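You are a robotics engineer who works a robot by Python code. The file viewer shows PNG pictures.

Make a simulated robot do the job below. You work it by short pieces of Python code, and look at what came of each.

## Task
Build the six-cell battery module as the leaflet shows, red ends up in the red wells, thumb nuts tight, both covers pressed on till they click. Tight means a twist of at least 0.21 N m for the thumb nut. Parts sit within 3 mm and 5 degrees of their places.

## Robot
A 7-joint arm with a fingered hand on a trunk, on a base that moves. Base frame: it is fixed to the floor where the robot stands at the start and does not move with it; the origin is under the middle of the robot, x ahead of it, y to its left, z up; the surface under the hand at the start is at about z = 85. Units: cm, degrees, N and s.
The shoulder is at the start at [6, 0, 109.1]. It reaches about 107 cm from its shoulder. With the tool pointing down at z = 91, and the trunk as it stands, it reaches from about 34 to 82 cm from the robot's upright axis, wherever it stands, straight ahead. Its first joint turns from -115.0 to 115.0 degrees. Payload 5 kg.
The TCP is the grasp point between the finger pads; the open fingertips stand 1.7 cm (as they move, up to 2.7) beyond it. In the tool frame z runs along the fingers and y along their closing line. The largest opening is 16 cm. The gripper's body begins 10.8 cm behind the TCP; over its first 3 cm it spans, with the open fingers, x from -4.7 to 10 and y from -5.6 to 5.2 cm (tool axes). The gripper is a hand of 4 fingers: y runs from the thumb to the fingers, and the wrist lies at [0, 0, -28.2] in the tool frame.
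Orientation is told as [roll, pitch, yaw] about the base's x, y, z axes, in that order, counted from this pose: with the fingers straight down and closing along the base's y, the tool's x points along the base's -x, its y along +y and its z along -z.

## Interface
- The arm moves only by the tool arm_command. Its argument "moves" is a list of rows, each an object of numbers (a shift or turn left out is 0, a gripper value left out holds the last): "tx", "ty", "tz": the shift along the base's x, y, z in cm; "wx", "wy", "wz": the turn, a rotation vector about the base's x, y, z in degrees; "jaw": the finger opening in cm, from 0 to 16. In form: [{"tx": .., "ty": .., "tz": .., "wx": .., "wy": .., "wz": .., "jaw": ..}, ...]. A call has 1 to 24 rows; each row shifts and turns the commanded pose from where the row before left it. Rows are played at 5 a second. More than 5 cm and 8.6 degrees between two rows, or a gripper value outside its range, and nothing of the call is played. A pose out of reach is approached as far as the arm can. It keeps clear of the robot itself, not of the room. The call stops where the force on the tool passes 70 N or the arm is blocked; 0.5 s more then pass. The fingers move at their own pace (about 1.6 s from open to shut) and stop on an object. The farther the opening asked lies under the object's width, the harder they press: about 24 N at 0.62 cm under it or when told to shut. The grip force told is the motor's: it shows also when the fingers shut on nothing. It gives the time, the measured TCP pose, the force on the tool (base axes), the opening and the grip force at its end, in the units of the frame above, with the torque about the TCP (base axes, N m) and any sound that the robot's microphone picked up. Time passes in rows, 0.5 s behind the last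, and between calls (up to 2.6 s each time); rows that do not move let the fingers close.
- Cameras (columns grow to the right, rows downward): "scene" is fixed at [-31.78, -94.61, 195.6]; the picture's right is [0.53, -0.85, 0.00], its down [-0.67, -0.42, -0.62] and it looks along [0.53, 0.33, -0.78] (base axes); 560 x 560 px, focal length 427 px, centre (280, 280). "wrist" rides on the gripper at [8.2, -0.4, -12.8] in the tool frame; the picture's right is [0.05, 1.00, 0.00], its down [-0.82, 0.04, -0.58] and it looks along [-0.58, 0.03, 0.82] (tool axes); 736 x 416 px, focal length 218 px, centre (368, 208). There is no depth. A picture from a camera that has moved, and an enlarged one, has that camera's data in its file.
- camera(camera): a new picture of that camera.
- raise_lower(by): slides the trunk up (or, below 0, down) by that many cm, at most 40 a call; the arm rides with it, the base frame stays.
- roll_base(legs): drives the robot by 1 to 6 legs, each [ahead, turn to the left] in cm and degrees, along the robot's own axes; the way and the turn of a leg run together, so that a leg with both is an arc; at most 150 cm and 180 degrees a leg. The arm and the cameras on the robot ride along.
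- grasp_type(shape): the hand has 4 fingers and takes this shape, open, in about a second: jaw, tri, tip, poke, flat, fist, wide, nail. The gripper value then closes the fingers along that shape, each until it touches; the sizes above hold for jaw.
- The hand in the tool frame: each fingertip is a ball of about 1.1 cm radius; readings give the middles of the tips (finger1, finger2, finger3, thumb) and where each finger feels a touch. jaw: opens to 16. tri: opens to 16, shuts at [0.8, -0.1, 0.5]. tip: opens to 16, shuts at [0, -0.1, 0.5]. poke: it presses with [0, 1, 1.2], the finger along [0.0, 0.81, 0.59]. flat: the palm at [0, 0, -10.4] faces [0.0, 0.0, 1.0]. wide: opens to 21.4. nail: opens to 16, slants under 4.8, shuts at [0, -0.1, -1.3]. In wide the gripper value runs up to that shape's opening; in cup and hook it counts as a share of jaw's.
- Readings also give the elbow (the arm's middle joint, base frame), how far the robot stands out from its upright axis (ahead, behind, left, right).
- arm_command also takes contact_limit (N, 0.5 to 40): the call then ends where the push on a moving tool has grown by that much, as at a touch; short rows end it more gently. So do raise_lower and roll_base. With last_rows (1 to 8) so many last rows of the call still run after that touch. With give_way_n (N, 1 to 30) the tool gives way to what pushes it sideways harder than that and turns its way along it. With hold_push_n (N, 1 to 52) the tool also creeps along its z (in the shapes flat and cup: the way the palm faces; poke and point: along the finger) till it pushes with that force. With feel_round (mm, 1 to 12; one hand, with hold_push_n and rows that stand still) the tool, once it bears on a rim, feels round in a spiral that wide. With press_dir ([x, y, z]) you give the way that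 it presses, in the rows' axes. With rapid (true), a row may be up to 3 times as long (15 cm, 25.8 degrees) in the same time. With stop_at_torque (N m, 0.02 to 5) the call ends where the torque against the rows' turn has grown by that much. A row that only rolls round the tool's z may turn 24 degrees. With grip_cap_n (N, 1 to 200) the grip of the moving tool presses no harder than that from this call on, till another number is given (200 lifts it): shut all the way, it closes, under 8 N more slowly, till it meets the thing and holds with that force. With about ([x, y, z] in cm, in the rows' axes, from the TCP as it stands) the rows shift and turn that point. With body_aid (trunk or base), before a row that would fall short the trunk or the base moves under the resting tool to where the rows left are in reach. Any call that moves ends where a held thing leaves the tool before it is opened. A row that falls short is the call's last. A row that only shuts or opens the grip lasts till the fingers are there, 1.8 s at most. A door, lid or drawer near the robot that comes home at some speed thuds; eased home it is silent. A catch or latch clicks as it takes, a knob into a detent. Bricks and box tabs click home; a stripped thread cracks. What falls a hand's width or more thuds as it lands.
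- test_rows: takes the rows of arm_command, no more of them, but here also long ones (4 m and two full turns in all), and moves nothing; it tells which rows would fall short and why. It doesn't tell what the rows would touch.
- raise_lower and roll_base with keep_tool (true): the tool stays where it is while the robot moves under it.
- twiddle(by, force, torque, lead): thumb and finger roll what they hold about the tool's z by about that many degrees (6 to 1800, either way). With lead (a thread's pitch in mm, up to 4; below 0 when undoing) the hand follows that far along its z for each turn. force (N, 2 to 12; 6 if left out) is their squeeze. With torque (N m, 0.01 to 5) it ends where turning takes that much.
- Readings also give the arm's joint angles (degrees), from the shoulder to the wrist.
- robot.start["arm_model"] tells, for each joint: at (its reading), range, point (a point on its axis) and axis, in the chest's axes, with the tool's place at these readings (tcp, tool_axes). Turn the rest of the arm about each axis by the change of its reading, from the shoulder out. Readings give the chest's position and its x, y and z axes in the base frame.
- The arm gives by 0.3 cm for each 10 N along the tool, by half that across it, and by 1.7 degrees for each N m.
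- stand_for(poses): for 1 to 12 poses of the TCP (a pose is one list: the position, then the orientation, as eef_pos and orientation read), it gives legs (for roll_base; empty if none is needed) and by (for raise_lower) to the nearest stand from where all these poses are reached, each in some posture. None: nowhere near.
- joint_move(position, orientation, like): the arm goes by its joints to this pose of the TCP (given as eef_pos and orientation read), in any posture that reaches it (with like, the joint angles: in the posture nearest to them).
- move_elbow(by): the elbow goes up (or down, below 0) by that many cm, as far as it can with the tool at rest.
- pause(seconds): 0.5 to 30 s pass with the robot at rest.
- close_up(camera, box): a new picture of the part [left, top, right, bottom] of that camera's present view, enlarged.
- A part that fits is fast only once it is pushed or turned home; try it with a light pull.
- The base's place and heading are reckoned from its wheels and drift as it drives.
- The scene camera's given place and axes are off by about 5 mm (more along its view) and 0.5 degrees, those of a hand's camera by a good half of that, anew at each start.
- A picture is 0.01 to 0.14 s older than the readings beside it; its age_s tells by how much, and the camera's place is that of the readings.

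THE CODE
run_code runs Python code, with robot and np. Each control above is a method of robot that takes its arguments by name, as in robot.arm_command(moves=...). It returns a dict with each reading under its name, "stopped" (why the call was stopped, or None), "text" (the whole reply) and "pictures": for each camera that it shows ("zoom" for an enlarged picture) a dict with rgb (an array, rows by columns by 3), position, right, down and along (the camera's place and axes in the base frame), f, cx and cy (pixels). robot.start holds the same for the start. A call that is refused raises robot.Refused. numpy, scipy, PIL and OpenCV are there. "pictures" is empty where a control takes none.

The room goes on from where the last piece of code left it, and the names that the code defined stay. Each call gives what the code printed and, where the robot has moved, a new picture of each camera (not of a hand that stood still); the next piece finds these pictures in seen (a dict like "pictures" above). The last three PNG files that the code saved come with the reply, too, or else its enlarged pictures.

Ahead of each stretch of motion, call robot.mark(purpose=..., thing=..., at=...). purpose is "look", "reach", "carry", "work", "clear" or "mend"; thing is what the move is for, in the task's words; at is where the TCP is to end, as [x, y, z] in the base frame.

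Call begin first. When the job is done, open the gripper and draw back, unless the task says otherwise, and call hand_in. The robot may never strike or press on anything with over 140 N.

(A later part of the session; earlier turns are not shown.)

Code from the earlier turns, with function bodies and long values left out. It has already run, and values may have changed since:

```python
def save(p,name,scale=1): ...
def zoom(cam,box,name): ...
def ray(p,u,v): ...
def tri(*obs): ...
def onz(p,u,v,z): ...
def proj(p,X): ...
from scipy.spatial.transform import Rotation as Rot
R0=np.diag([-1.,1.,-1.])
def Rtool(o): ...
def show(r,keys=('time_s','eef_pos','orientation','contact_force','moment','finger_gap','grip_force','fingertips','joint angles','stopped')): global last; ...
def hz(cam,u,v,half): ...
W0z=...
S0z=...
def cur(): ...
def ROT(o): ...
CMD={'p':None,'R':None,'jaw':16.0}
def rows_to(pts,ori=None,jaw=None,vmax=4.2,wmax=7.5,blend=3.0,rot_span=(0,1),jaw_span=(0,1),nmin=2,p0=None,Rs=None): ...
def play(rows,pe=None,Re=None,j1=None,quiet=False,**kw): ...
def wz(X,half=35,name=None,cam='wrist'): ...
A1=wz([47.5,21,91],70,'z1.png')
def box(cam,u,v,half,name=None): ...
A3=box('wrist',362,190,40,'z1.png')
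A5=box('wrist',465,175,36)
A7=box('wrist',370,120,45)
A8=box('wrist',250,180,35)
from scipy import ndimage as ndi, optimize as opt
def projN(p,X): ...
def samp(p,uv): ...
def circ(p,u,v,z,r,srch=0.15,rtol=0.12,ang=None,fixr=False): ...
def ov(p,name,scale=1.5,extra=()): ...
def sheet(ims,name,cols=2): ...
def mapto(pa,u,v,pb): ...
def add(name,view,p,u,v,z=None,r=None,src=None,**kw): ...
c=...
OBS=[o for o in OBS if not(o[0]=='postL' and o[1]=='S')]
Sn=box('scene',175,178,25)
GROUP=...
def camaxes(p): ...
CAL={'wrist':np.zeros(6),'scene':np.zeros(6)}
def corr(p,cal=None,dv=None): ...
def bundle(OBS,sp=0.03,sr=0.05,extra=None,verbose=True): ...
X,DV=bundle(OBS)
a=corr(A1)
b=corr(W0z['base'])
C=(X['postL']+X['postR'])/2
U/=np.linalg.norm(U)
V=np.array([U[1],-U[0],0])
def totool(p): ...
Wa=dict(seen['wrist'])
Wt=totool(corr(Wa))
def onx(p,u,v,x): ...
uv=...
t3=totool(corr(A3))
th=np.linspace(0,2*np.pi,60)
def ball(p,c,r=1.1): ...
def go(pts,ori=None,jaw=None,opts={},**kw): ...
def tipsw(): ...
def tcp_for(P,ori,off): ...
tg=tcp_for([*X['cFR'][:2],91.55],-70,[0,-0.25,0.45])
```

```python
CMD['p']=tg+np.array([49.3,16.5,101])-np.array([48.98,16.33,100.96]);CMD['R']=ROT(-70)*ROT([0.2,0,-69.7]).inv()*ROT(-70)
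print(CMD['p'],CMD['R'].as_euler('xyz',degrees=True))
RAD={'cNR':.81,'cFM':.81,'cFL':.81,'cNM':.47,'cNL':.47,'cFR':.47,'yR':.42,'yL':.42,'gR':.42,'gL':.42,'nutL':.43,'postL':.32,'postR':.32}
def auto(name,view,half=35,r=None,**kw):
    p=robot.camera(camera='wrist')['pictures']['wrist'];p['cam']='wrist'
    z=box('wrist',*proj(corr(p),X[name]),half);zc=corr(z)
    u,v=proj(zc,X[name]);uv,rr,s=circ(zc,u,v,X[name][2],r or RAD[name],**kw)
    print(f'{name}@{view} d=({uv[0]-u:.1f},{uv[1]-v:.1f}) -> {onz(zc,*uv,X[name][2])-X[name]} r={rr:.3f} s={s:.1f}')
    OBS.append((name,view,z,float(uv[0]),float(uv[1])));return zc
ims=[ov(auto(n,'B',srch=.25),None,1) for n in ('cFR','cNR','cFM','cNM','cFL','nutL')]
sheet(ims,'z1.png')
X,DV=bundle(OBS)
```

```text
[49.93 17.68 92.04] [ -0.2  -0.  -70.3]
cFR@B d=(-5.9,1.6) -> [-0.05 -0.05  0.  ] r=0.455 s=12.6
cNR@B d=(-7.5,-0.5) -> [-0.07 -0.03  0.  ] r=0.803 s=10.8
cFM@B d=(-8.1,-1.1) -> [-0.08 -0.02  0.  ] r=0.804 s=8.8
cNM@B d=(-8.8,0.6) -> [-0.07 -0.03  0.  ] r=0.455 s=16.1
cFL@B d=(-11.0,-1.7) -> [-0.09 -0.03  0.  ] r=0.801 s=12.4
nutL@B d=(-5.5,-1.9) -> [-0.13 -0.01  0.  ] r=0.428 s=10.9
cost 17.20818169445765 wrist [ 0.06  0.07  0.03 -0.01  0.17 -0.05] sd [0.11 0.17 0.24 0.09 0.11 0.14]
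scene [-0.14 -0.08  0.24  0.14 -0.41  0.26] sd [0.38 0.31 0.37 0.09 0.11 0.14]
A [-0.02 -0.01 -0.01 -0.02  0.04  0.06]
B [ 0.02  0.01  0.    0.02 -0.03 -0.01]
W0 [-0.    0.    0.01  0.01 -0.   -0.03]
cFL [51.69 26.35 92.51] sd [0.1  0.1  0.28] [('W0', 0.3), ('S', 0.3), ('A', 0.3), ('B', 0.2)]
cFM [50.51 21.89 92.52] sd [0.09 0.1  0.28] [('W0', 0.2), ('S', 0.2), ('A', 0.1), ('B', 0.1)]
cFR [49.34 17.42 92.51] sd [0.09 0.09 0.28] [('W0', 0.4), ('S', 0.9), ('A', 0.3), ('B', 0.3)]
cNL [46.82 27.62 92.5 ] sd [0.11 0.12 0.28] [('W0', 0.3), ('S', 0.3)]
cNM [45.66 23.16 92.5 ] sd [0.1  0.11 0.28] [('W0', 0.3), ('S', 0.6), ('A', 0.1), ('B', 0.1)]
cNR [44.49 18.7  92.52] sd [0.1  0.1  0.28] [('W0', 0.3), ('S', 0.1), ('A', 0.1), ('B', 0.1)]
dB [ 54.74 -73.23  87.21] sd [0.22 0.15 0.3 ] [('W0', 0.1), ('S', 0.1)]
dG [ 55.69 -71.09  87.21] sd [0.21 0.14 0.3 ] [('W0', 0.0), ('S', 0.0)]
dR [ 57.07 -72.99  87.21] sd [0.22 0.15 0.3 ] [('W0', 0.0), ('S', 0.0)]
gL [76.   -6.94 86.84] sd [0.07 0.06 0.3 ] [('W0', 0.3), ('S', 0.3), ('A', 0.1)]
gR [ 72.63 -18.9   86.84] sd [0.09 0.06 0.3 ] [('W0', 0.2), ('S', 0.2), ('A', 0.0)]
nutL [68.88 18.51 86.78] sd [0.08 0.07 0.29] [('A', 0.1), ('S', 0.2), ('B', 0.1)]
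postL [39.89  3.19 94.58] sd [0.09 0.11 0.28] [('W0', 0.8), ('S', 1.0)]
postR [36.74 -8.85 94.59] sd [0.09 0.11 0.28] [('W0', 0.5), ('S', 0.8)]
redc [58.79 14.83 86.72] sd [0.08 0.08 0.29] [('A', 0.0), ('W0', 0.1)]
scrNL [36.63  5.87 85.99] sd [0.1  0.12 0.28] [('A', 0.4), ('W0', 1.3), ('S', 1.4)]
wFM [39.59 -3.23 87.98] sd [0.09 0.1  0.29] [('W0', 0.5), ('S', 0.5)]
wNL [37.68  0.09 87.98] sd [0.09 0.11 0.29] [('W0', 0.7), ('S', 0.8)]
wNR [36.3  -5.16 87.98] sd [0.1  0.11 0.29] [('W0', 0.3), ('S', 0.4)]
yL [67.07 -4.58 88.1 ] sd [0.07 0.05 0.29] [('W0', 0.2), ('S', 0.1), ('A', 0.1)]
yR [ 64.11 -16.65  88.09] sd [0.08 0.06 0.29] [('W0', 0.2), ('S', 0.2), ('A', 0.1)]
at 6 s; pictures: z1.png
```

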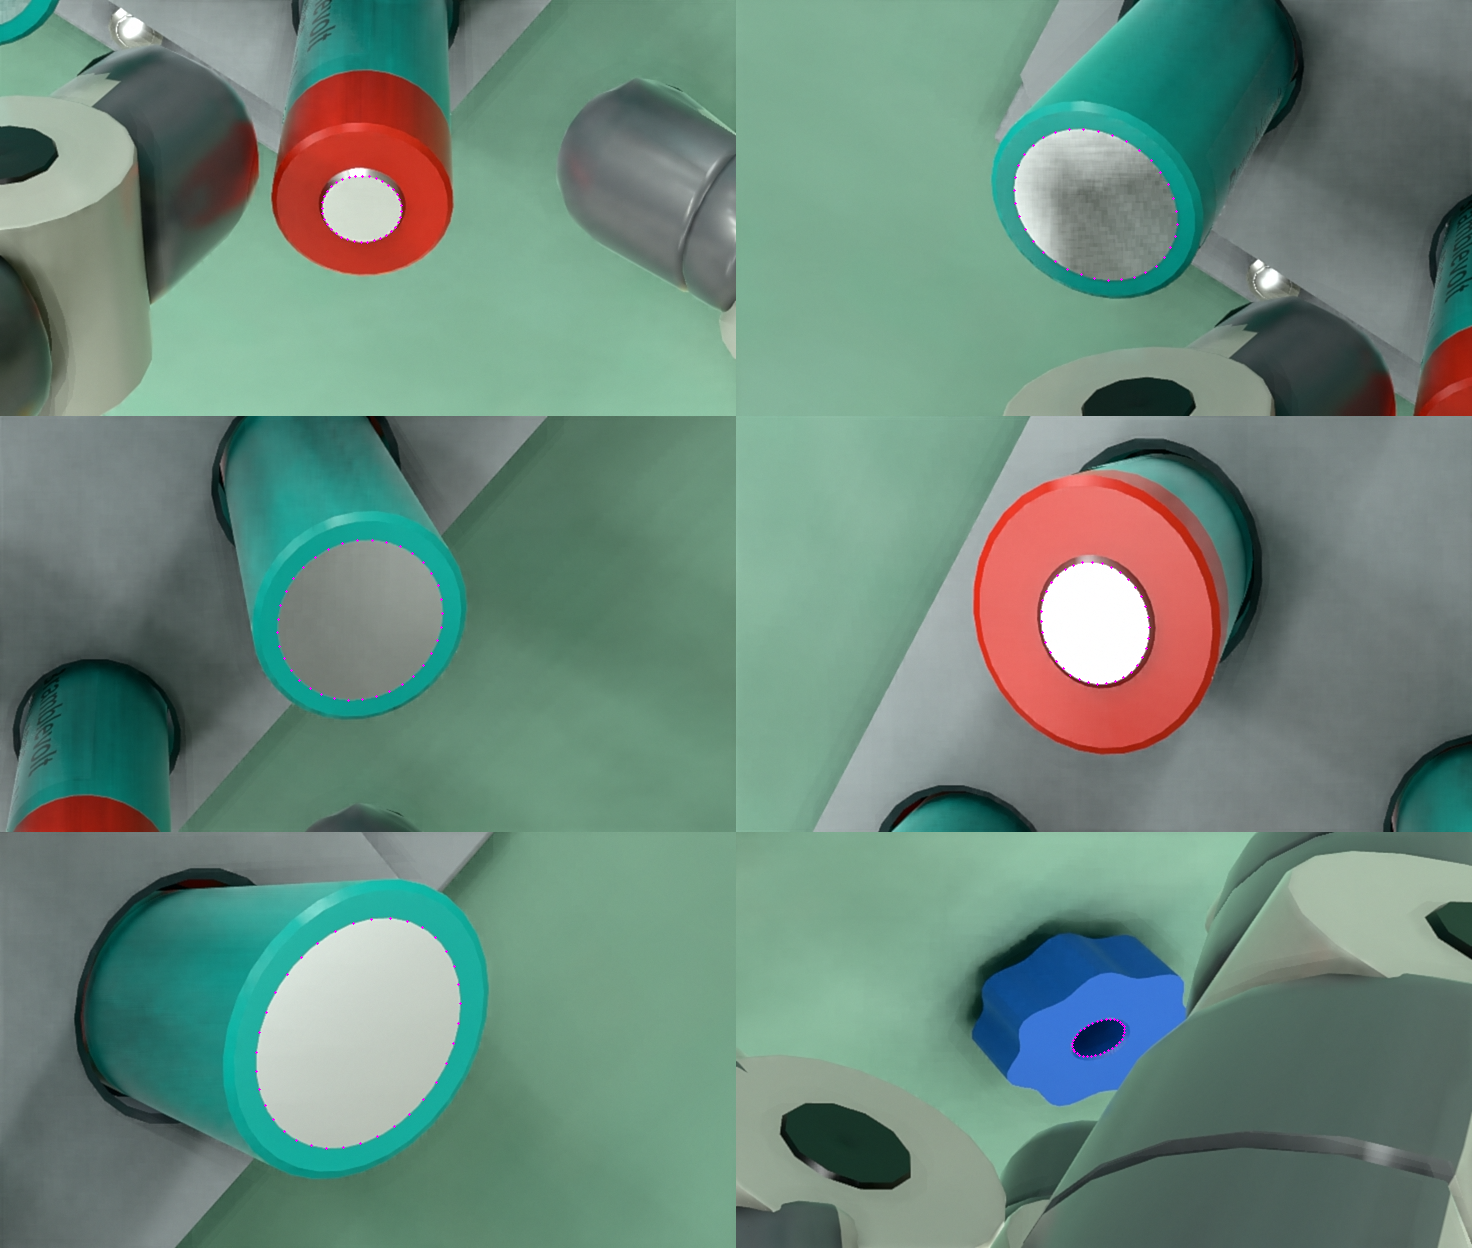

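```python
def go(pts,ori=None,jaw=None,opts={},pre=[],post=[],**kw):
    rows,pe,Re,j1=rows_to(pts,ori,jaw,**kw)
    for q in post:
        if 'jaw' in q: j1=q['jaw']
    r=play(pre+rows+post,pe,Re,j1,**opts)
    print('   err',np.array(r['eef_pos'])-pe,(ROT(r['orientation'])*Re.inv()).as_rotvec(degrees=True))
    return r
r=go([[49.36,17.44,92.04]],ori=-70,post=[dict(jaw=0)],opts=dict(grip_cap_n=10),nmin=1)
print(r['text'])
B2=box('wrist',368,175,40,'z1.png')
```

```text
time_s: 7.7; eef_pos: [49.34, 17.26, 92.08]; orientation: [-0.1, 0.0, -69.7]; contact_force: [0.4, 0.2, 0.6]; moment: [0.01, 0.01, 0.03]; finger_gap: 1.69; grip_force: 10.7; fingertips: [[2.99, 12.16, -1.14], [-0.06, 1.74, 0.63], [-3.0, 12.06, -1.18], [0.03, -2.23, 0.41]]; joint angles: [-8.9, 18.4, 14.8, 116.1, -20.7, 54.1, -7.2]; stopped: None
  >> touch: [-, [0.05, 0.89, 0.57], -, [-0.05, -1.02, 0.35]]
   err [-0.02 -0.18  0.04] [-0.03  0.09  0.3 ]
time_s: 7.7
eef_pos: [49.34, 17.26, 92.08]
orientation: [-0.1, 0.0, -69.7]
contact_force: [0.4, 0.2, 0.6]
moment: [0.01, 0.01, 0.03]
finger_gap: 1.69
grip_force: 10.7
shape: tip
fingertips: [[2.99, 12.16, -1.14], [-0.06, 1.74, 0.63], [-3.0, 12.06, -1.18], [0.03, -2.23, 0.41]]
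touch: [-, [0.05, 0.89, 0.57], -, [-0.05, -1.02, 0.35]]
joint angles: [-8.9, 18.4, 14.8, 116.1, -20.7, 54.1, -7.2]
elbow: [21.49, 3.3, 144.97]
joints allow a turn about the tool's z of: [300.0, -190.0]
trunk travel left (down, up): [-70.0, 29.0]
robot x, y, heading: [-0.05, 0.0, 0.0]
stands out: [63.4, 30.2, 34.5, 34.5]
chest position: [0.01, 0.01, 109.08]
chest axes: [[1.0, 0.0, -0.0001], [0.0, 1.0, -0.0001], [0.0001, 0.0001, 1.0]]
at 8 s; pictures: scene, wrist, z1.png
```

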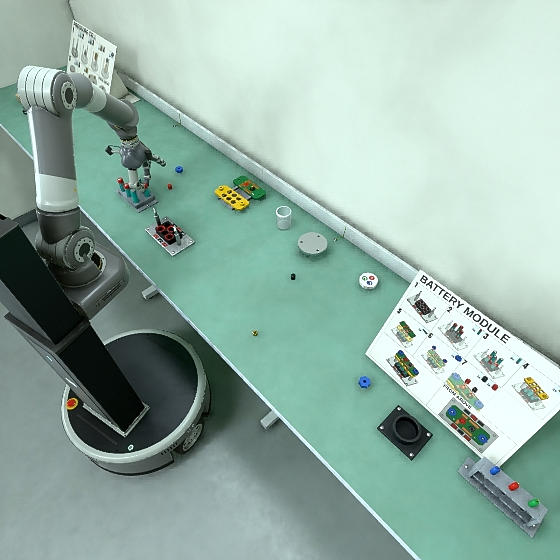

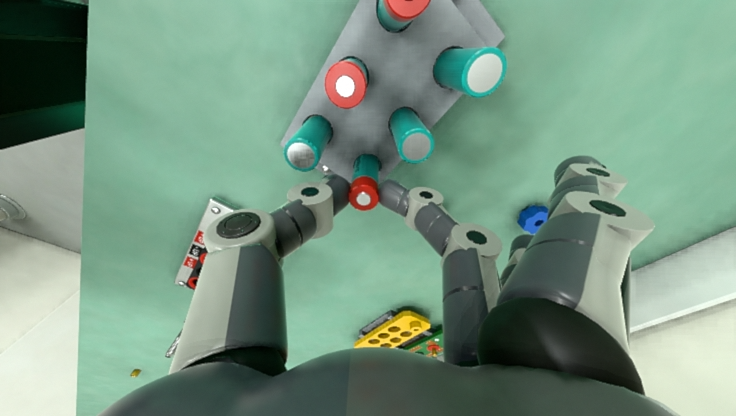

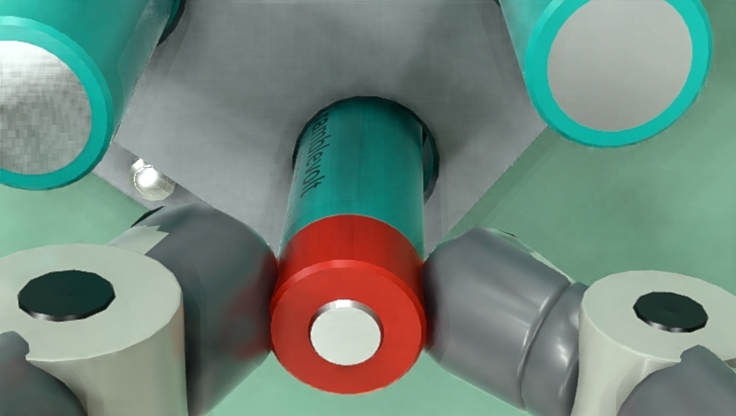

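```python
def frame():
    global C,U,V,WELL
    U=(X['postL']-X['postR']).copy();U[2]=0;U/=np.linalg.norm(U);V=np.array([U[1],-U[0],0])
    C=(X['wNL']+X['wNR']+2*X['wFM'])/4
    WELL={k:C+U*u+V*v for k,(u,v) in {'NL':(2.7,-1.35),'NM':(0,-1.35),'NR':(-2.7,-1.35),'FL':(2.7,1.35),'FM':(0,1.35),'FR':(-2.7,1.35)}.items()}
frame();print(C,WELL)
w=WELL['NR']
robot.mark(purpose='carry',thing='red-up cell',at=[float(w[0]),float(w[1]),92.4])
p=CMD['p'].copy()
r=go([[p[0],p[1],103.2],[w[0],w[1],103.2],[w[0],w[1],95.8]],ori=-90,blend=[6,4.5],vmax=3.6,rot_span=(.15,.8))
C1=wz([w[0],w[1],92],75,'z1.png')
Sc=wz([w[0],w[1],91],30,'z2.png',cam='scene')
```

```text
[38.29 -2.88 87.98] {'NL': array([37.67,  0.07, 87.98]), 'NM': array([36.98, -2.54, 87.98]), 'NR': array([36.3 , -5.15, 87.98]), 'FL': array([40.28, -0.61, 87.98]), 'FM': array([39.6 , -3.22, 87.98]), 'FR': array([38.91, -5.83, 87.98])}
time_s: 11.0; eef_pos: [36.18, -5.27, 95.89]; orientation: [-0.1, 0.0, -89.8]; contact_force: [0.2, 1.0, -0.9]; moment: [-0.02, -0.05, 0.02]; finger_gap: 1.6; grip_force: 10.1; fingertips: [[3.05, 9.37, 0.52], [0.02, 1.68, 0.61], [-2.95, 9.35, 0.49], [0.03, -2.08, 0.38]]; joint angles: [7.4, -7.0, -2.3, 140.0, -15.1, 54.8, -24.0]; stopped: None
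  >> touch: [-, [-0.02, 0.85, 0.58], -, [0.01, -1.07, 0.37]]
   err [-0.12 -0.12  0.09] [-0.   0.1  0.2]
at 11 s; pictures: scene, wrist, z1.png, z2.png
```

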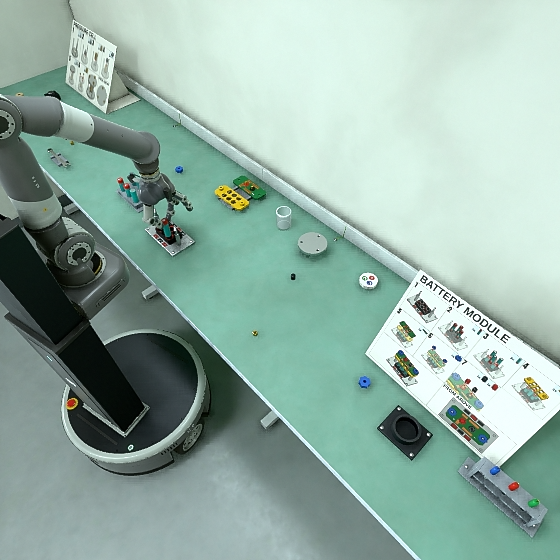

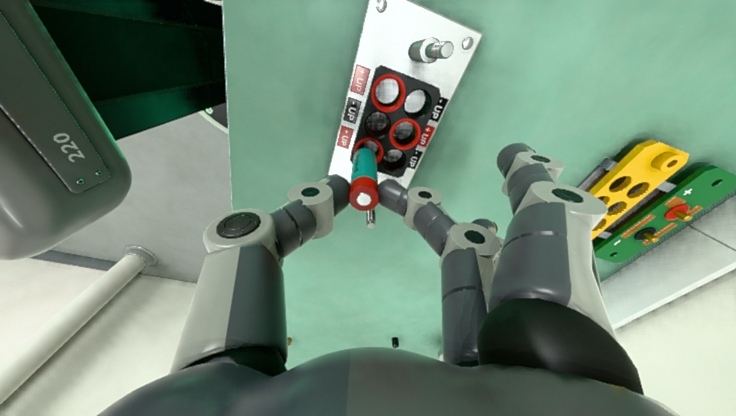

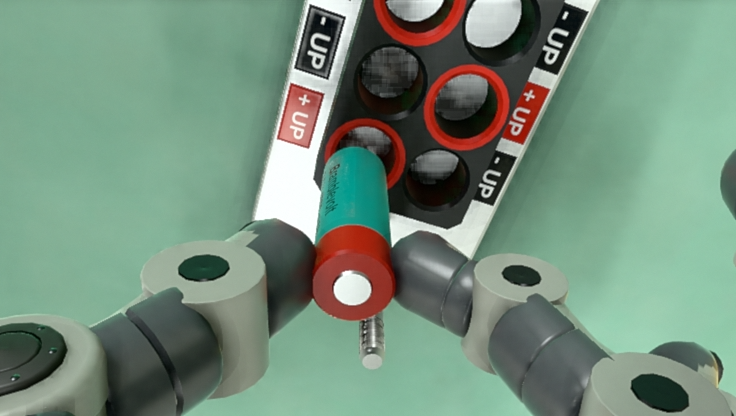

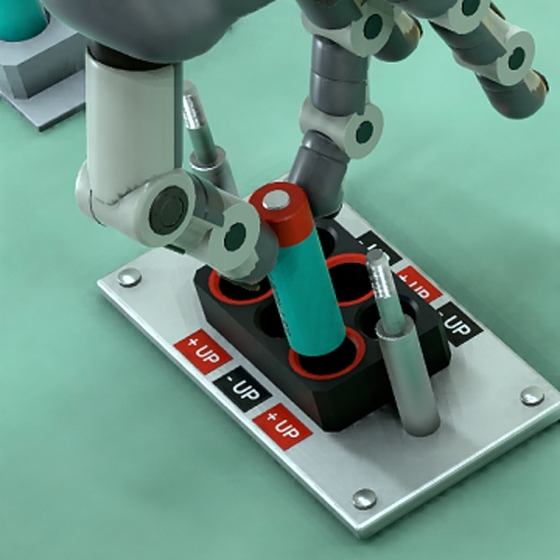

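```python
RAD.update({'wNL':1.43,'wFM':1.43,'wNR':1.43})
ims=[ov(auto(n,'C',srch=.25,rtol=.04),None,1) for n in ('wNL','wFM')]+[ov(auto(n,'C',srch=.25,rtol=.15),None,1) for n in ('postL','postR')]
C2=box('wrist',366,172,42)
def cyl_edges(p,T,B,r):
    """silhouette points and outward normals of a cylinder from top centre T to bottom centre B"""
    a=(T-B)/np.linalg.norm(T-B);o=np.array(p['position']);d=o-T;d-=a*(d@a);L=np.linalg.norm(d);e1=d/L;e2=np.cross(a,e1)
    ph=np.arccos(r/L);out=[]
    for s in(1,-1):
        n=e1*np.cos(ph)+s*e2*np.sin(ph);t=np.linspace(0.42,0.96,14)[:,None]
        out.append((T+(B-T)*t+n*r,np.tile(n,(14,1))))
    th=np.linspace(-1.1,1.1,16)[:,None];n=e1*np.cos(th)+e2*np.sin(th)
    out.append((B+a*0.08+n*r,n))
    return out,(e1,e2,a)
def edge_sc(p,P,N,w=1.3):
    uv=projN(p,P);nn=projN(p,P+N*0.01)-uv;nn/=np.linalg.norm(nn,axis=1,keepdims=True)
    return np.sqrt(np.linalg.norm(samp(p,uv+nn*w)-samp(p,uv-nn*w),axis=1))
def cell_fit(ps,T0,rb=0.455,r=1.05,L=7.0,use=None):
    th=np.linspace(0,2*np.pi,30,endpoint=False)[:,None]
    def parts(q,p):
        T=q[:3];a=np.array([-q[3],-q[4],L]);a/=np.linalg.norm(a);B=T-a*L
        e,(e1,e2,a)=cyl_edges(p,T,B,r);n=e1*np.cos(th)+e2*np.sin(th)
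        e.append((T+n*rb,n));return e
    def sc(q,w):
        return -sum(edge_sc(p,P,N,w).mean() for p in ps for P,N in parts(q,p))
    best=None;rng=np.random.default_rng(0)
    for k in range(10):
        q=np.r_[T0,0,0]+(rng.normal(size=5)*[.08,.08,.1,.15,.15] if k else 0)
        for w,st in((4,.1),(1.3,.03)):
            o=opt.minimize(sc,q,args=(w,),method='Nelder-Mead',options=dict(xatol=3e-3,fatol=1e-2,initial_simplex=np.vstack([q,q+np.eye(5)*st])));q=o.x
        if best is None or o.fun<best.fun: best=o
    q=best.x
    for p in ps: p['ov']=[projN(p,P) for P,N in parts(q,p)]
    T=q[:3];B=T+np.array([q[3],q[4],-L]);print('cell top',T,'bottom',B,'score',-best.fun/len(ps));return T,B
X,DV=bundle(OBS);frame();print(WELL)
pw=corr(C2,dv=DV['C']);psn=corr(Sc)
T,B=cell_fit([pw,psn],np.array(last['eef_pos'])+[-.1,0,.45])
sheet([ov(pw,None,1),ov(psn,None,1)]+ims,'z1.png')
T1,B1_=cell_fit([pw],np.array(last['eef_pos'])+[-.1,0,.45])
```

```text
wNL@C d=(3.2,5.6) -> [ 0.05 -0.07  0.  ] r=1.433 s=9.2
wFM@C d=(4.6,5.3) -> [ 0.08 -0.08  0.  ] r=1.433 s=10.0
postL@C d=(6.5,12.9) -> [ 0.08 -0.09  0.  ] r=0.311 s=10.8
postR@C d=(1.0,12.3) -> [ 0.03 -0.22  0.  ] r=0.301 s=7.7
cost 21.21386361874775 wrist [ 0.02  0.06  0.06 -0.03  0.21 -0.14] sd [0.06 0.17 0.23 0.08 0.07 0.08]
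scene [ 0.06 -0.25  0.32  0.11 -0.47  0.18] sd [0.23 0.27 0.3  0.09 0.08 0.08]
A [-0.02 -0.02 -0.   -0.03  0.04  0.05]
B [ 0.02  0.    0.01  0.01 -0.04 -0.02]
C [ 0.    0.01 -0.03  0.02  0.01  0.01]
W0 [-0.    0.    0.02  0.02 -0.   -0.03]
cFL [51.64 26.32 92.51] sd [0.06 0.05 0.29] [('W0', 0.2), ('S', 0.4), ('A', 0.4), ('B', 0.2)]
cFM [50.48 21.86 92.51] sd [0.06 0.05 0.29] [('W0', 0.1), ('S', 0.3), ('A', 0.2), ('B', 0.1)]
cFR [49.31 17.39 92.5 ] sd [0.05 0.05 0.28] [('W0', 0.4), ('S', 0.7), ('A', 0.3), ('B', 0.3)]
cNL [46.77 27.57 92.5 ] sd [0.07 0.07 0.29] [('W0', 0.2), ('S', 0.2)]
cNM [45.63 23.12 92.49] sd [0.06 0.05 0.29] [('W0', 0.3), ('S', 0.5), ('A', 0.1), ('B', 0.1)]
cNR [44.47 18.66 92.51] sd [0.06 0.05 0.28] [('W0', 0.1), ('S', 0.2), ('A', 0.1), ('B', 0.1)]
dB [ 54.85 -73.21  87.24] sd [0.11 0.11 0.29] [('W0', 0.0), ('S', 0.0)]
dG [ 55.8  -71.07  87.24] sd [0.11 0.11 0.29] [('W0', 0.1), ('S', 0.1)]
dR [ 57.18 -72.97  87.24] sd [0.11 0.11 0.29] [('W0', 0.1), ('S', 0.1)]
gL [76.   -6.92 86.84] sd [0.07 0.05 0.3 ] [('W0', 0.2), ('S', 0.1), ('A', 0.1)]
gR [ 72.65 -18.88  86.84] sd [0.07 0.06 0.3 ] [('W0', 0.1), ('S', 0.1), ('A', 0.0)]
nutL [68.84 18.51 86.77] sd [0.06 0.05 0.29] [('A', 0.1), ('S', 0.2), ('B', 0.1)]
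postL [39.87  3.1  94.66] sd [0.05 0.05 0.28] [('W0', 0.5), ('S', 1.5), ('C', 0.0)]
postR [36.73 -8.94 94.68] sd [0.05 0.05 0.28] [('W0', 1.0), ('S', 0.6), ('C', 0.3)]
redc [58.76 14.81 86.72] sd [0.05 0.05 0.29] [('A', 0.0), ('W0', 0.0)]
scrNL [36.63  5.82 85.99] sd [0.06 0.05 0.28] [('A', 0.4), ('W0', 1.4), ('S', 1.7)]
wFM [39.62 -3.27 88.  ] sd [0.05 0.04 0.29] [('W0', 0.5), ('S', 0.8), ('C', 0.3)]
wNL [37.67  0.04 88.  ] sd [0.05 0.05 0.29] [('W0', 0.9), ('S', 0.8), ('C', 0.1)]
wNR [36.31 -5.22 88.  ] sd [0.06 0.05 0.29] [('W0', 0.4), ('S', 0.4)]
yL [67.06 -4.58 88.1 ] sd [0.06 0.05 0.29] [('W0', 0.1), ('S', 0.0), ('A', 0.1)]
yR [ 64.13 -16.65  88.1 ] sd [0.06 0.05 0.29] [('W0', 0.2), ('S', 0.1), ('A', 0.1)]
{'NL': array([37.68,  0.02, 88.  ]), 'NM': array([37.  , -2.59, 88.  ]), 'NR': array([36.32, -5.2 , 88.  ]), 'FL': array([40.29, -0.66, 88.  ]), 'FM': array([39.61, -3.27, 88.  ]), 'FR': array([38.93, -5.89, 88.  ])}
cell top [35.97 -5.35 96.29] bottom [35.96 -5.35 89.29] score 43.442909240722656
cell top [35.97 -5.31 96.35] bottom [35.96 -5.33 89.35] score 45.527442932128906
at 11 s; pictures: z1.png
```

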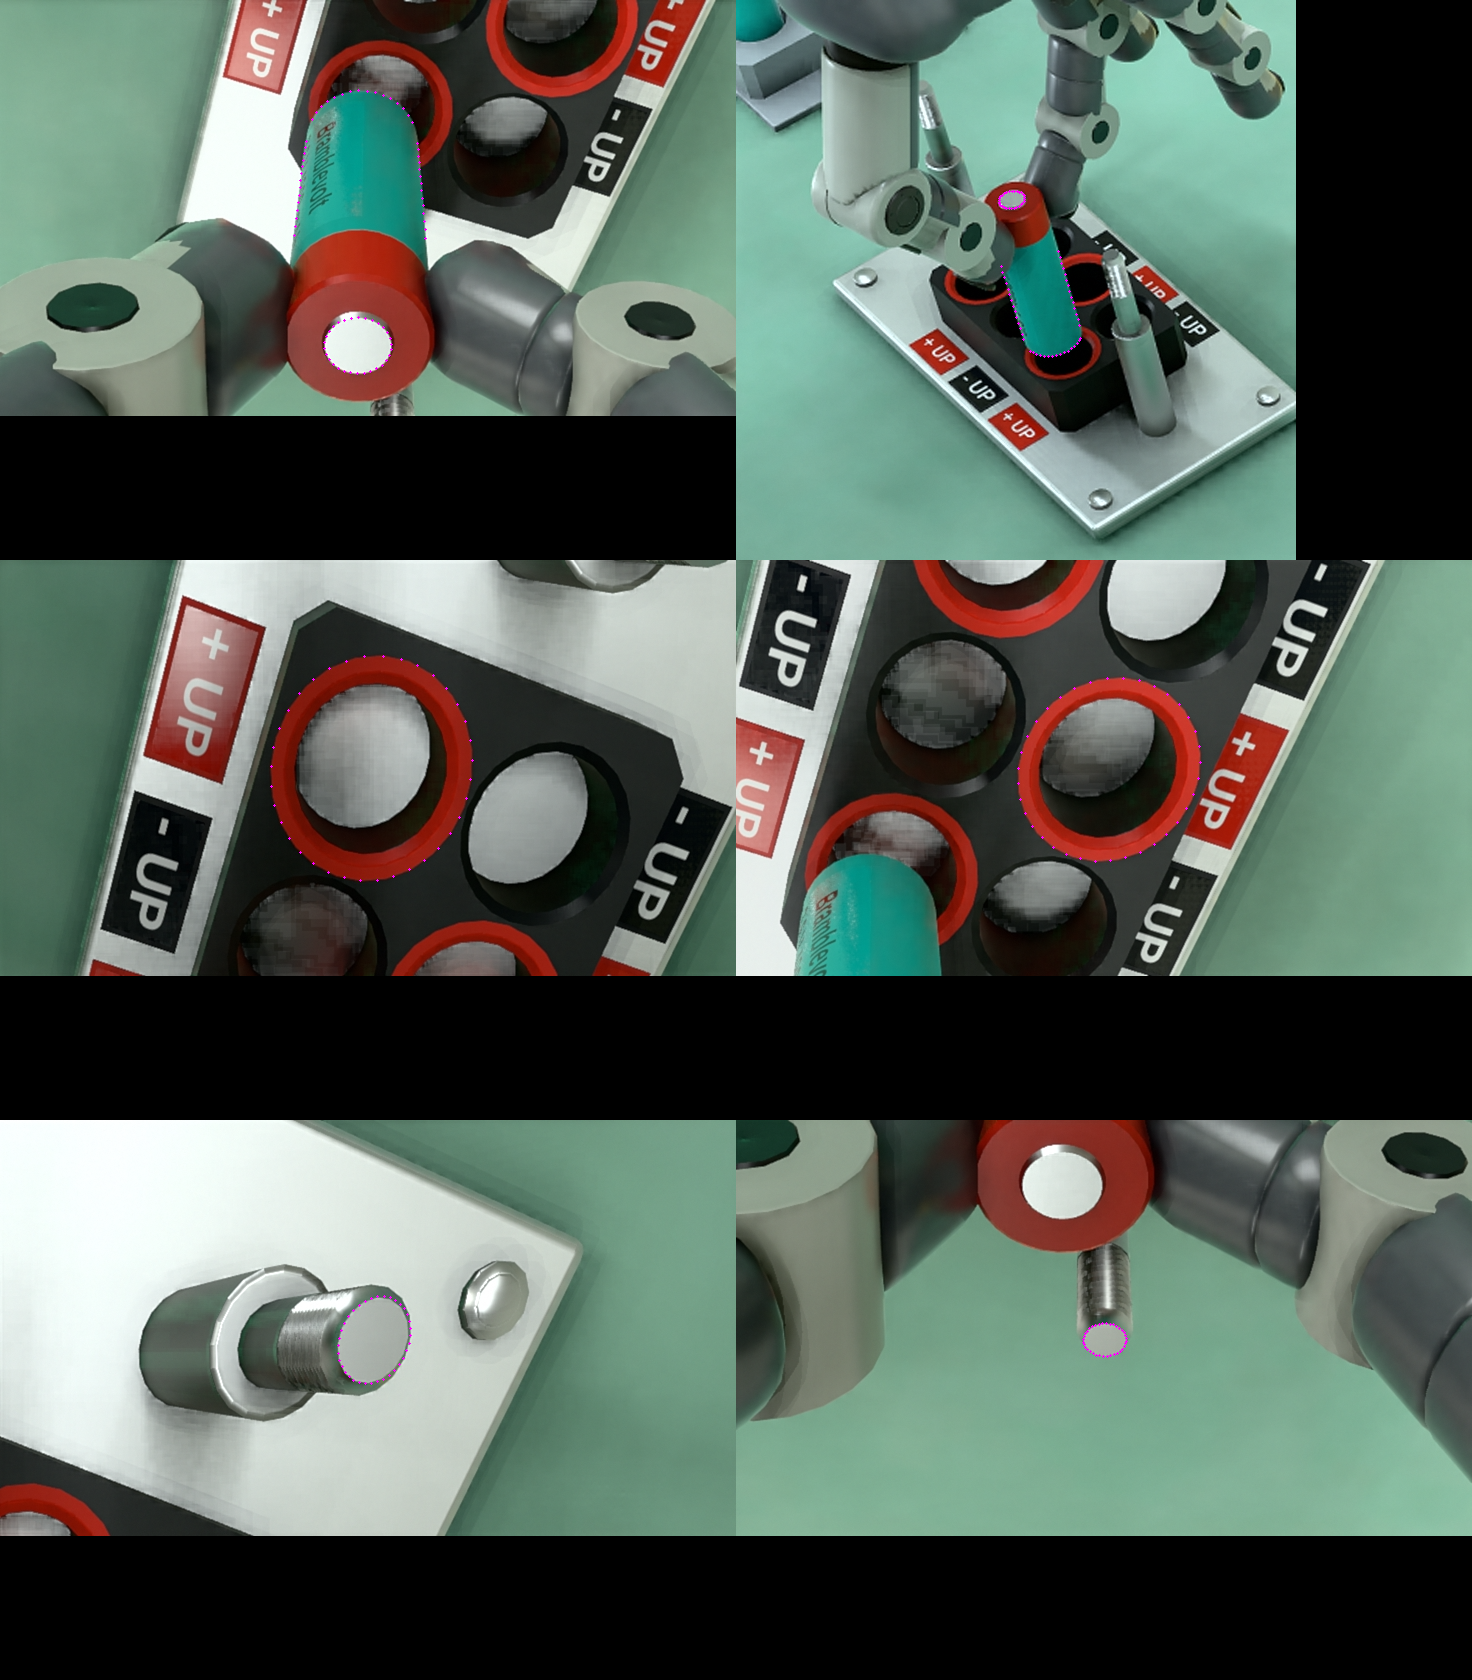

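```python
w=WELL['NR'];p=CMD['p'].copy();e=np.array(last['eef_pos'])-p
d=w-B+0.5*e;d[2]=0;print(d)
r=go([p+d+[0,0,-0.6],p+d+[0,0,-3.75]],vmax=0.5,blend=0.3,opts=dict(contact_limit=4))
C3=box('wrist',366,172,42,'z1.png')
Sc=wz([w[0],w[1],90],25,'z2.png',cam='scene')
```

```text
[0.3  0.09 0.  ]
time_s: 13.6; eef_pos: [36.63, -5.19, 92.47]; orientation: [-0.1, 0.0, -89.8]; contact_force: [-0.1, 1.0, 1.3]; moment: [-0.01, -0.02, 0.0]; finger_gap: 1.6; grip_force: 10.0; fingertips: [[3.05, 9.37, 0.52], [0.02, 1.68, 0.61], [-2.95, 9.35, 0.49], [0.03, -2.08, 0.38]]; joint angles: [7.3, -2.3, -2.2, 141.7, -12.7, 47.2, -21.7]; stopped: stopped in row 11: the force on the tool changed by as much as was asked; the commanded pose now lies on the row's line, as far along as the tool got
  >> touch: [-, [0.01, 0.89, 0.62], -, [0.0, -1.13, 0.33]]
  >> stopped in row 11: the force on the tool changed by as much as was asked; the commanded pose now lies on the row's line, as far along as the tool got
   err [ 0.03 -0.13  0.42] [-0.   0.1  0.2]
at 14 s; pictures: scene, wrist, z1.png, z2.png
```

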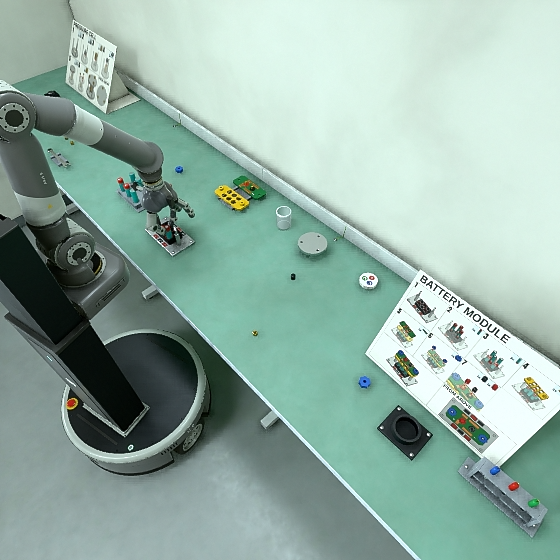

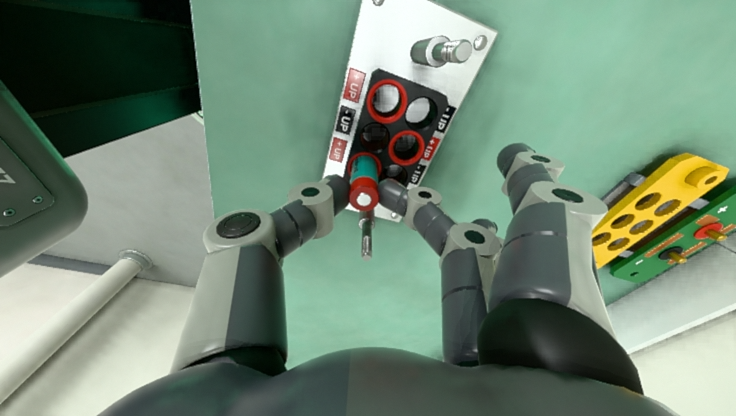

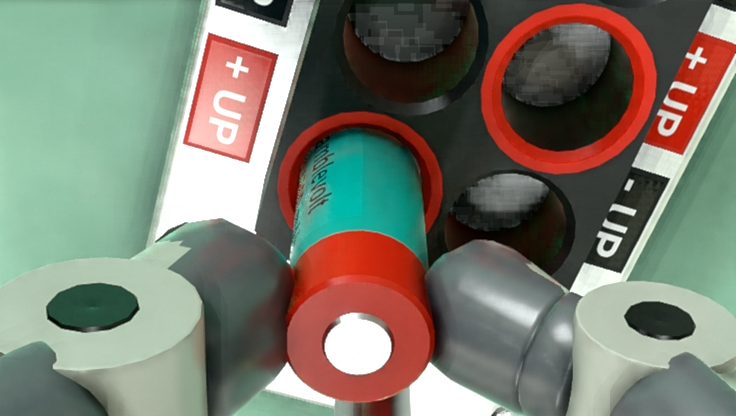

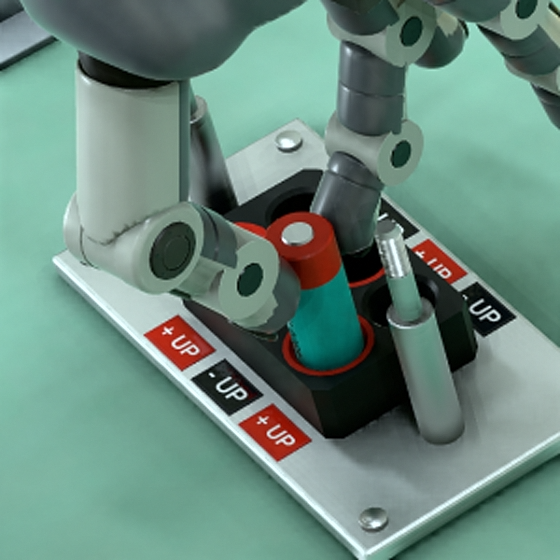

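```python
CMD['p']=np.array([*(p+d)[:2],last['eef_pos'][2]]);CMD['R']=ROT(-90);CMD['jaw']=0
def play(rows,pe=None,Re=None,j1=None,**kw):
    P=[CMD['p'].copy()];Rs=[CMD['R']]
    for q in rows:
        P.append(P[-1]+[q.get('tx',0),q.get('ty',0),q.get('tz',0)]);Rs.append(Rot.from_rotvec([q.get('wx',0),q.get('wy',0),q.get('wz',0)],degrees=True)*Rs[-1])
    for i in range(0,len(rows),24):
        r=robot.arm_command(moves=rows[i:i+24],**kw)
        if r['stopped']: break
    show(r)
    CMD['p']=P[-1];CMD['R']=Rs[-1]
    for q in rows:
        if 'jaw' in q: CMD['jaw']=q['jaw']
    if r['stopped']:
        m=np.array(r['eef_pos']);Rm=ROT(r['orientation']);best=(1e9,)
        for k in range(len(rows)):
            for t in np.linspace(0,1,21):
                pp=P[k]+(P[k+1]-P[k])*t;RR=Rot.from_rotvec((Rs[k+1]*Rs[k].inv()).as_rotvec()*t)*Rs[k]
                c=np.linalg.norm(pp-m)+0.1*np.degrees((RR*Rm.inv()).magnitude())
                if c<best[0]: best=(c,pp,RR)
        CMD['p'],CMD['R']=best[1],best[2]
    if 'hold_push_n' in kw: CMD['p'][2]=r['eef_pos'][2]
    return r
def reach_cell(name,yaw,z,rel=3.4,zc=98.5):
    tg=tcp_for([*X[name][:2],z],yaw,[0,-0.18,0]);p=CMD['p'].copy()
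    robot.mark(purpose='clear',thing='cell',at=[float(p[0]),float(p[1]),zc])
    play([dict(jaw=rel)])
    robot.mark(purpose='reach',thing='cell',at=[float(v) for v in tg])
    go([[p[0],p[1],zc+1],[tg[0],tg[1],zc],tg],ori=yaw,jaw=3.5,blend=[4,3.5],vmax=3.6,rot_span=(.2,.75),jaw_span=(.2,.5))
    return tg
tg=reach_cell('cNM',-70,92.1)
print(tg)
D1=box('wrist',366,160,60,'z1.png')
```

```text
time_s: 15.1; eef_pos: [36.64, -5.2, 92.46]; orientation: [-0.1, 0.0, -89.8]; contact_force: [-0.5, 0.3, -0.3]; moment: [-0.04, -0.01, 0.01]; finger_gap: 3.3; grip_force: 0.1; fingertips: [[3.06, 11.96, -1.09], [0.0, 2.81, 0.75], [-2.96, 12.02, -1.15], [0.02, -3.01, 0.36]]; joint angles: [7.3, -2.3, -2.2, 141.7, -12.7, 47.1, -21.7]; stopped: None
time_s: 18.4; eef_pos: [45.84, 23.13, 92.01]; orientation: [-0.1, -0.1, -69.9]; contact_force: [0.3, -0.3, 0.0]; moment: [-0.01, -0.03, -0.02]; finger_gap: 3.35; grip_force: 0.1; fingertips: [[2.98, 12.46, -1.5], [0.0, 2.81, 0.75], [-3.04, 12.43, -1.56], [0.02, -3.01, 0.36]]; joint angles: [-15.0, 17.9, 17.2, 117.1, -21.4, 53.8, 2.1]; stopped: None
   err [ 0.04 -0.05 -0.09] [-0.13  0.06  0.1 ]
[45.8  23.18 92.1 ]
at 18 s; pictures: scene, wrist, z1.png
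```

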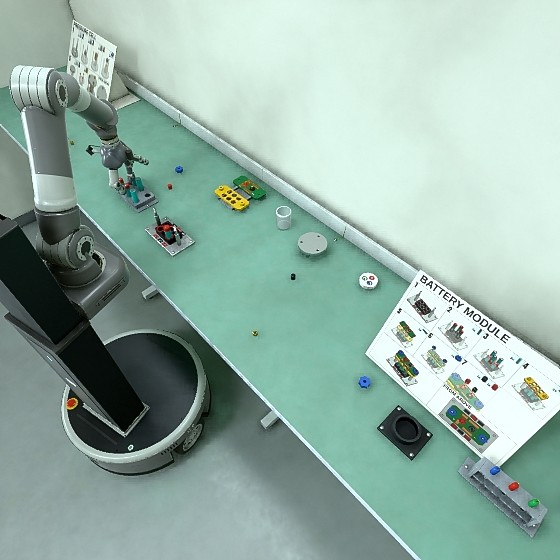

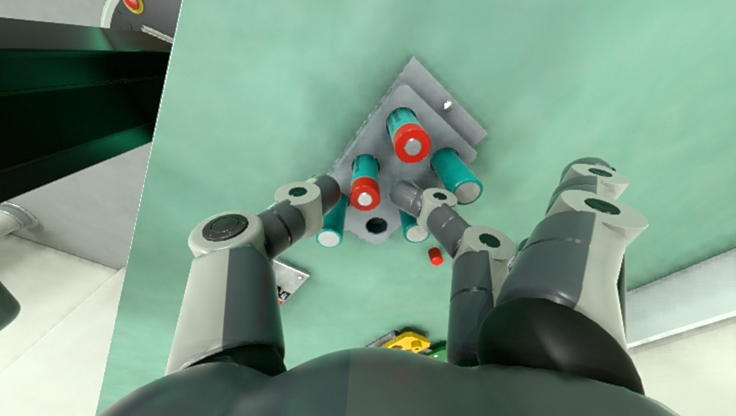

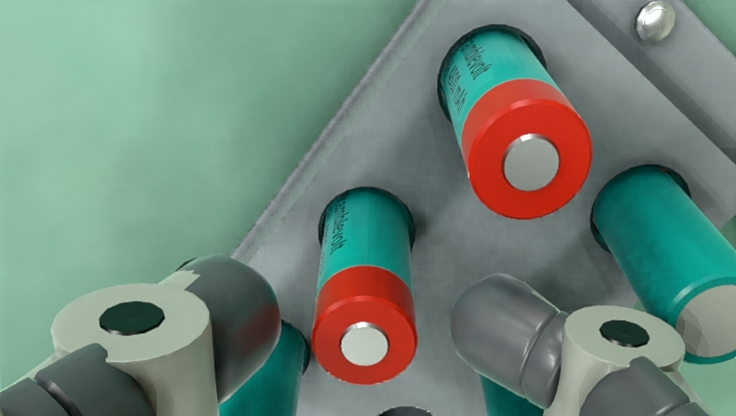

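```python
def carry_cell(well,yaw,hover=95.6,rb=0.455,top=0.45):
    global T,B,pw,psn
    r=play([dict(jaw=0)],grip_cap_n=10)
    assert 1.2<r['finger_gap']<2.3
    w=WELL[well];tg=tcp_for([w[0],w[1],hover],yaw,[0,-0.21,0]);p=CMD['p'].copy()
    robot.mark(purpose='carry',thing='cell',at=[float(tg[0]),float(tg[1]),92.5])
    r=go([[p[0],p[1],103.2],[tg[0],tg[1],103.2],tg],ori=yaw,blend=[6,4.5],vmax=3.6,rot_span=(.15,.8))
    pw=corr(box('wrist',366,172,42));psn=corr(wz([w[0],w[1],91],30,cam='scene'))
    T,B=cell_fit([pw],np.array([w[0],w[1],last['eef_pos'][2]+top])+np.array(last['eef_pos'])-tg,rb=rb)
    print('well',w,'offset',B-w)
    ex=[projN(pw,w+1.2*np.stack([np.cos(th),np.sin(th),0*th],-1))]
    e,_=cyl_edges(psn,T,B,1.05)
    sheet([ov(pw,None,1,ex),ov(psn,None,1,[projN(psn,P) for P,N in e])],'z1.png')
carry_cell('FM',-104)
```

```text
time_s: 19.9; eef_pos: [45.83, 23.11, 91.96]; orientation: [-0.1, -0.1, -69.9]; contact_force: [0.2, -0.5, 0.9]; moment: [0.01, 0.05, 0.01]; finger_gap: 1.54; grip_force: 10.4; fingertips: [[3.03, 11.25, -0.51], [-0.05, 1.75, 0.55], [-3.03, 11.27, -0.46], [0.02, -2.06, 0.43]]; joint angles: [-15.0, 17.9, 17.2, 117.2, -21.4, 53.7, 2.1]; stopped: None
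  >> touch: [-, [-0.01, 1.02, 0.62], -, [0.01, -1.12, 0.4]]
time_s: 23.2; eef_pos: [39.76, -3.32, 95.6]; orientation: [-0.1, 0.1, -103.9]; contact_force: [0.5, 0.2, -0.7]; moment: [-0.02, 0.04, 0.04]; finger_gap: 1.51; grip_force: 10.3; fingertips: [[2.95, 9.47, 0.51], [-0.05, 1.75, 0.55], [-3.0, 9.89, 0.26], [0.02, -2.06, 0.43]]; joint angles: [4.3, -2.0, -1.4, 135.2, -14.5, 54.7, -6.3]; stopped: None
  >> touch: [-, [0.01, 1.01, 0.51], -, [0.03, -1.09, 0.43]]
   err [-0.05  0.    0.  ] [0.12 0.07 0.1 ]
cell top [39.68 -3.3  96.24] bottom [39.62 -3.33 89.24] score 42.110252380371094
well [39.61 -3.27 88.  ] offset [ 0.01 -0.05  1.24]
at 23 s; pictures: scene, wrist, z1.png
```

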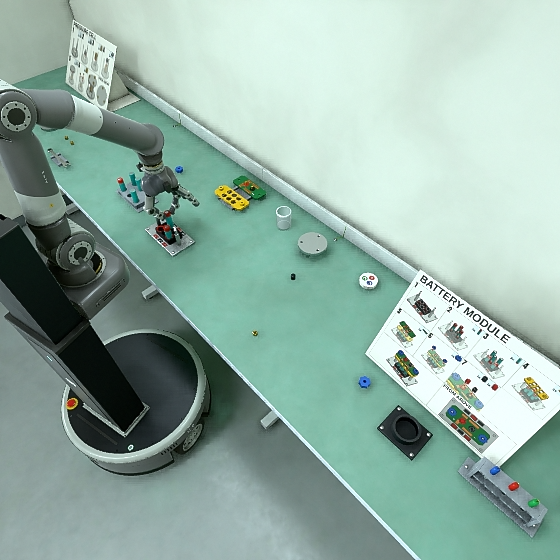

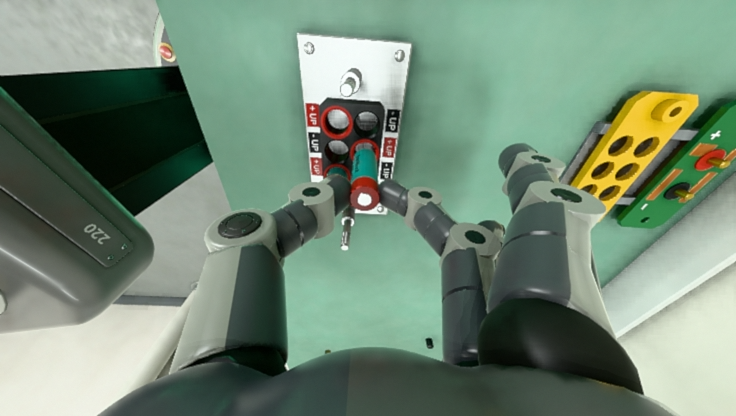

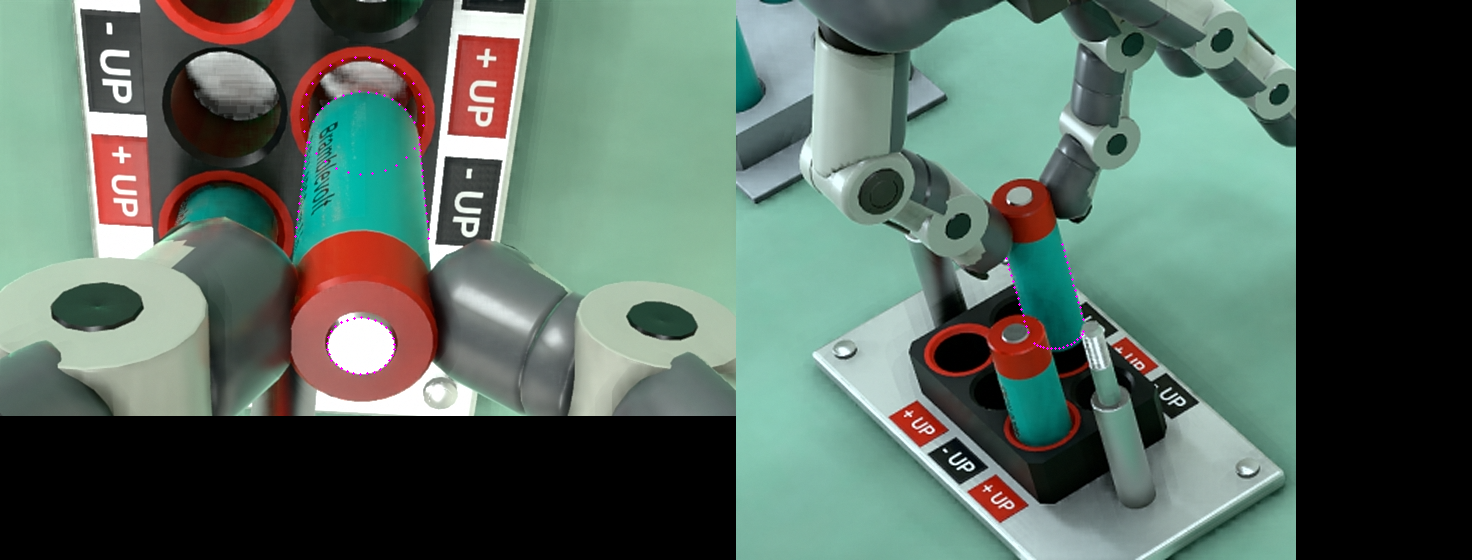

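```python
def insert(well,depth=None):
    w=WELL[well];p=CMD['p'].copy();e=np.array(last['eef_pos'])-p
    d=w-B+0.5*e;d[2]=0
    dz=(85.87-0.2-B[2]) if depth is None else (88.0-depth-B[2])
    r=go([p+d+[0,0,-0.6],p+d+[0,0,dz]],vmax=0.5,blend=0.3,opts=dict(contact_limit=4))
    zb=B[2]+r['eef_pos'][2]-(p+e)[2];print('cell bottom at',zb);return zb
zb=insert('FM')
if zb<86.2:
    tg=reach_cell('cNL',-70,92.1)
    D1=box('wrist',366,160,60,'z1.png')
    Sc=wz([38.3,-2.9,90],25,'z2.png',cam='scene')
```

```text
time_s: 25.7; eef_pos: [39.8, -3.24, 92.37]; orientation: [0.0, 0.1, -103.9]; contact_force: [-0.6, 0.4, 0.4]; moment: [0.02, 0.03, 0.04]; finger_gap: 1.5; grip_force: 10.1; fingertips: [[2.95, 9.47, 0.51], [-0.05, 1.75, 0.55], [-3.0, 9.89, 0.26], [0.02, -2.06, 0.43]]; joint angles: [4.3, 1.7, -1.4, 137.1, -12.3, 47.9, -4.5]; stopped: stopped in row 10: the force on the tool changed by as much as was asked; the commanded pose now lies on the row's line, as far along as the tool got
  >> touch: [-, [0.06, 1.0, 0.62], -, [0.0, -1.07, 0.47]]
  >> stopped in row 10: the force on the tool changed by as much as was asked; the commanded pose now lies on the row's line, as far along as the tool got
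   err [0.03 0.03 0.34] [ 0.1  -0.02  0.1 ]
cell bottom at 86.01134861040478
time_s: 27.1; eef_pos: [39.81, -3.25, 92.35]; orientation: [0.0, 0.1, -103.9]; contact_force: [0.5, 0.2, 0.2]; moment: [-0.02, -0.04, 0.01]; finger_gap: 3.35; grip_force: 0.0; fingertips: [[3.02, 12.35, -1.42], [-0.03, 2.85, 0.54], [-3.07, 12.27, -1.44], [-0.02, -3.01, 0.35]]; joint angles: [4.3, 1.7, -1.4, 137.1, -12.3, 47.8, -4.4]; stopped: None
time_s: 30.6; eef_pos: [46.77, 27.65, 92.15]; orientation: [0.1, 0.1, -70.0]; contact_force: [-0.3, 0.4, -0.3]; moment: [0.0, -0.01, -0.03]; finger_gap: 3.35; grip_force: 0.0; fingertips: [[3.04, 12.46, -1.52], [-0.03, 2.85, 0.54], [-2.98, 12.39, -1.51], [-0.02, -3.01, 0.35]]; joint angles: [-19.5, 21.7, 17.0, 111.3, -23.1, 56.2, 5.9]; stopped: None
   err [-0.17  0.02  0.05] [ 0.13 -0.06 -0.  ]
at 31 s; pictures: scene, wrist, z1.png, z2.png
```

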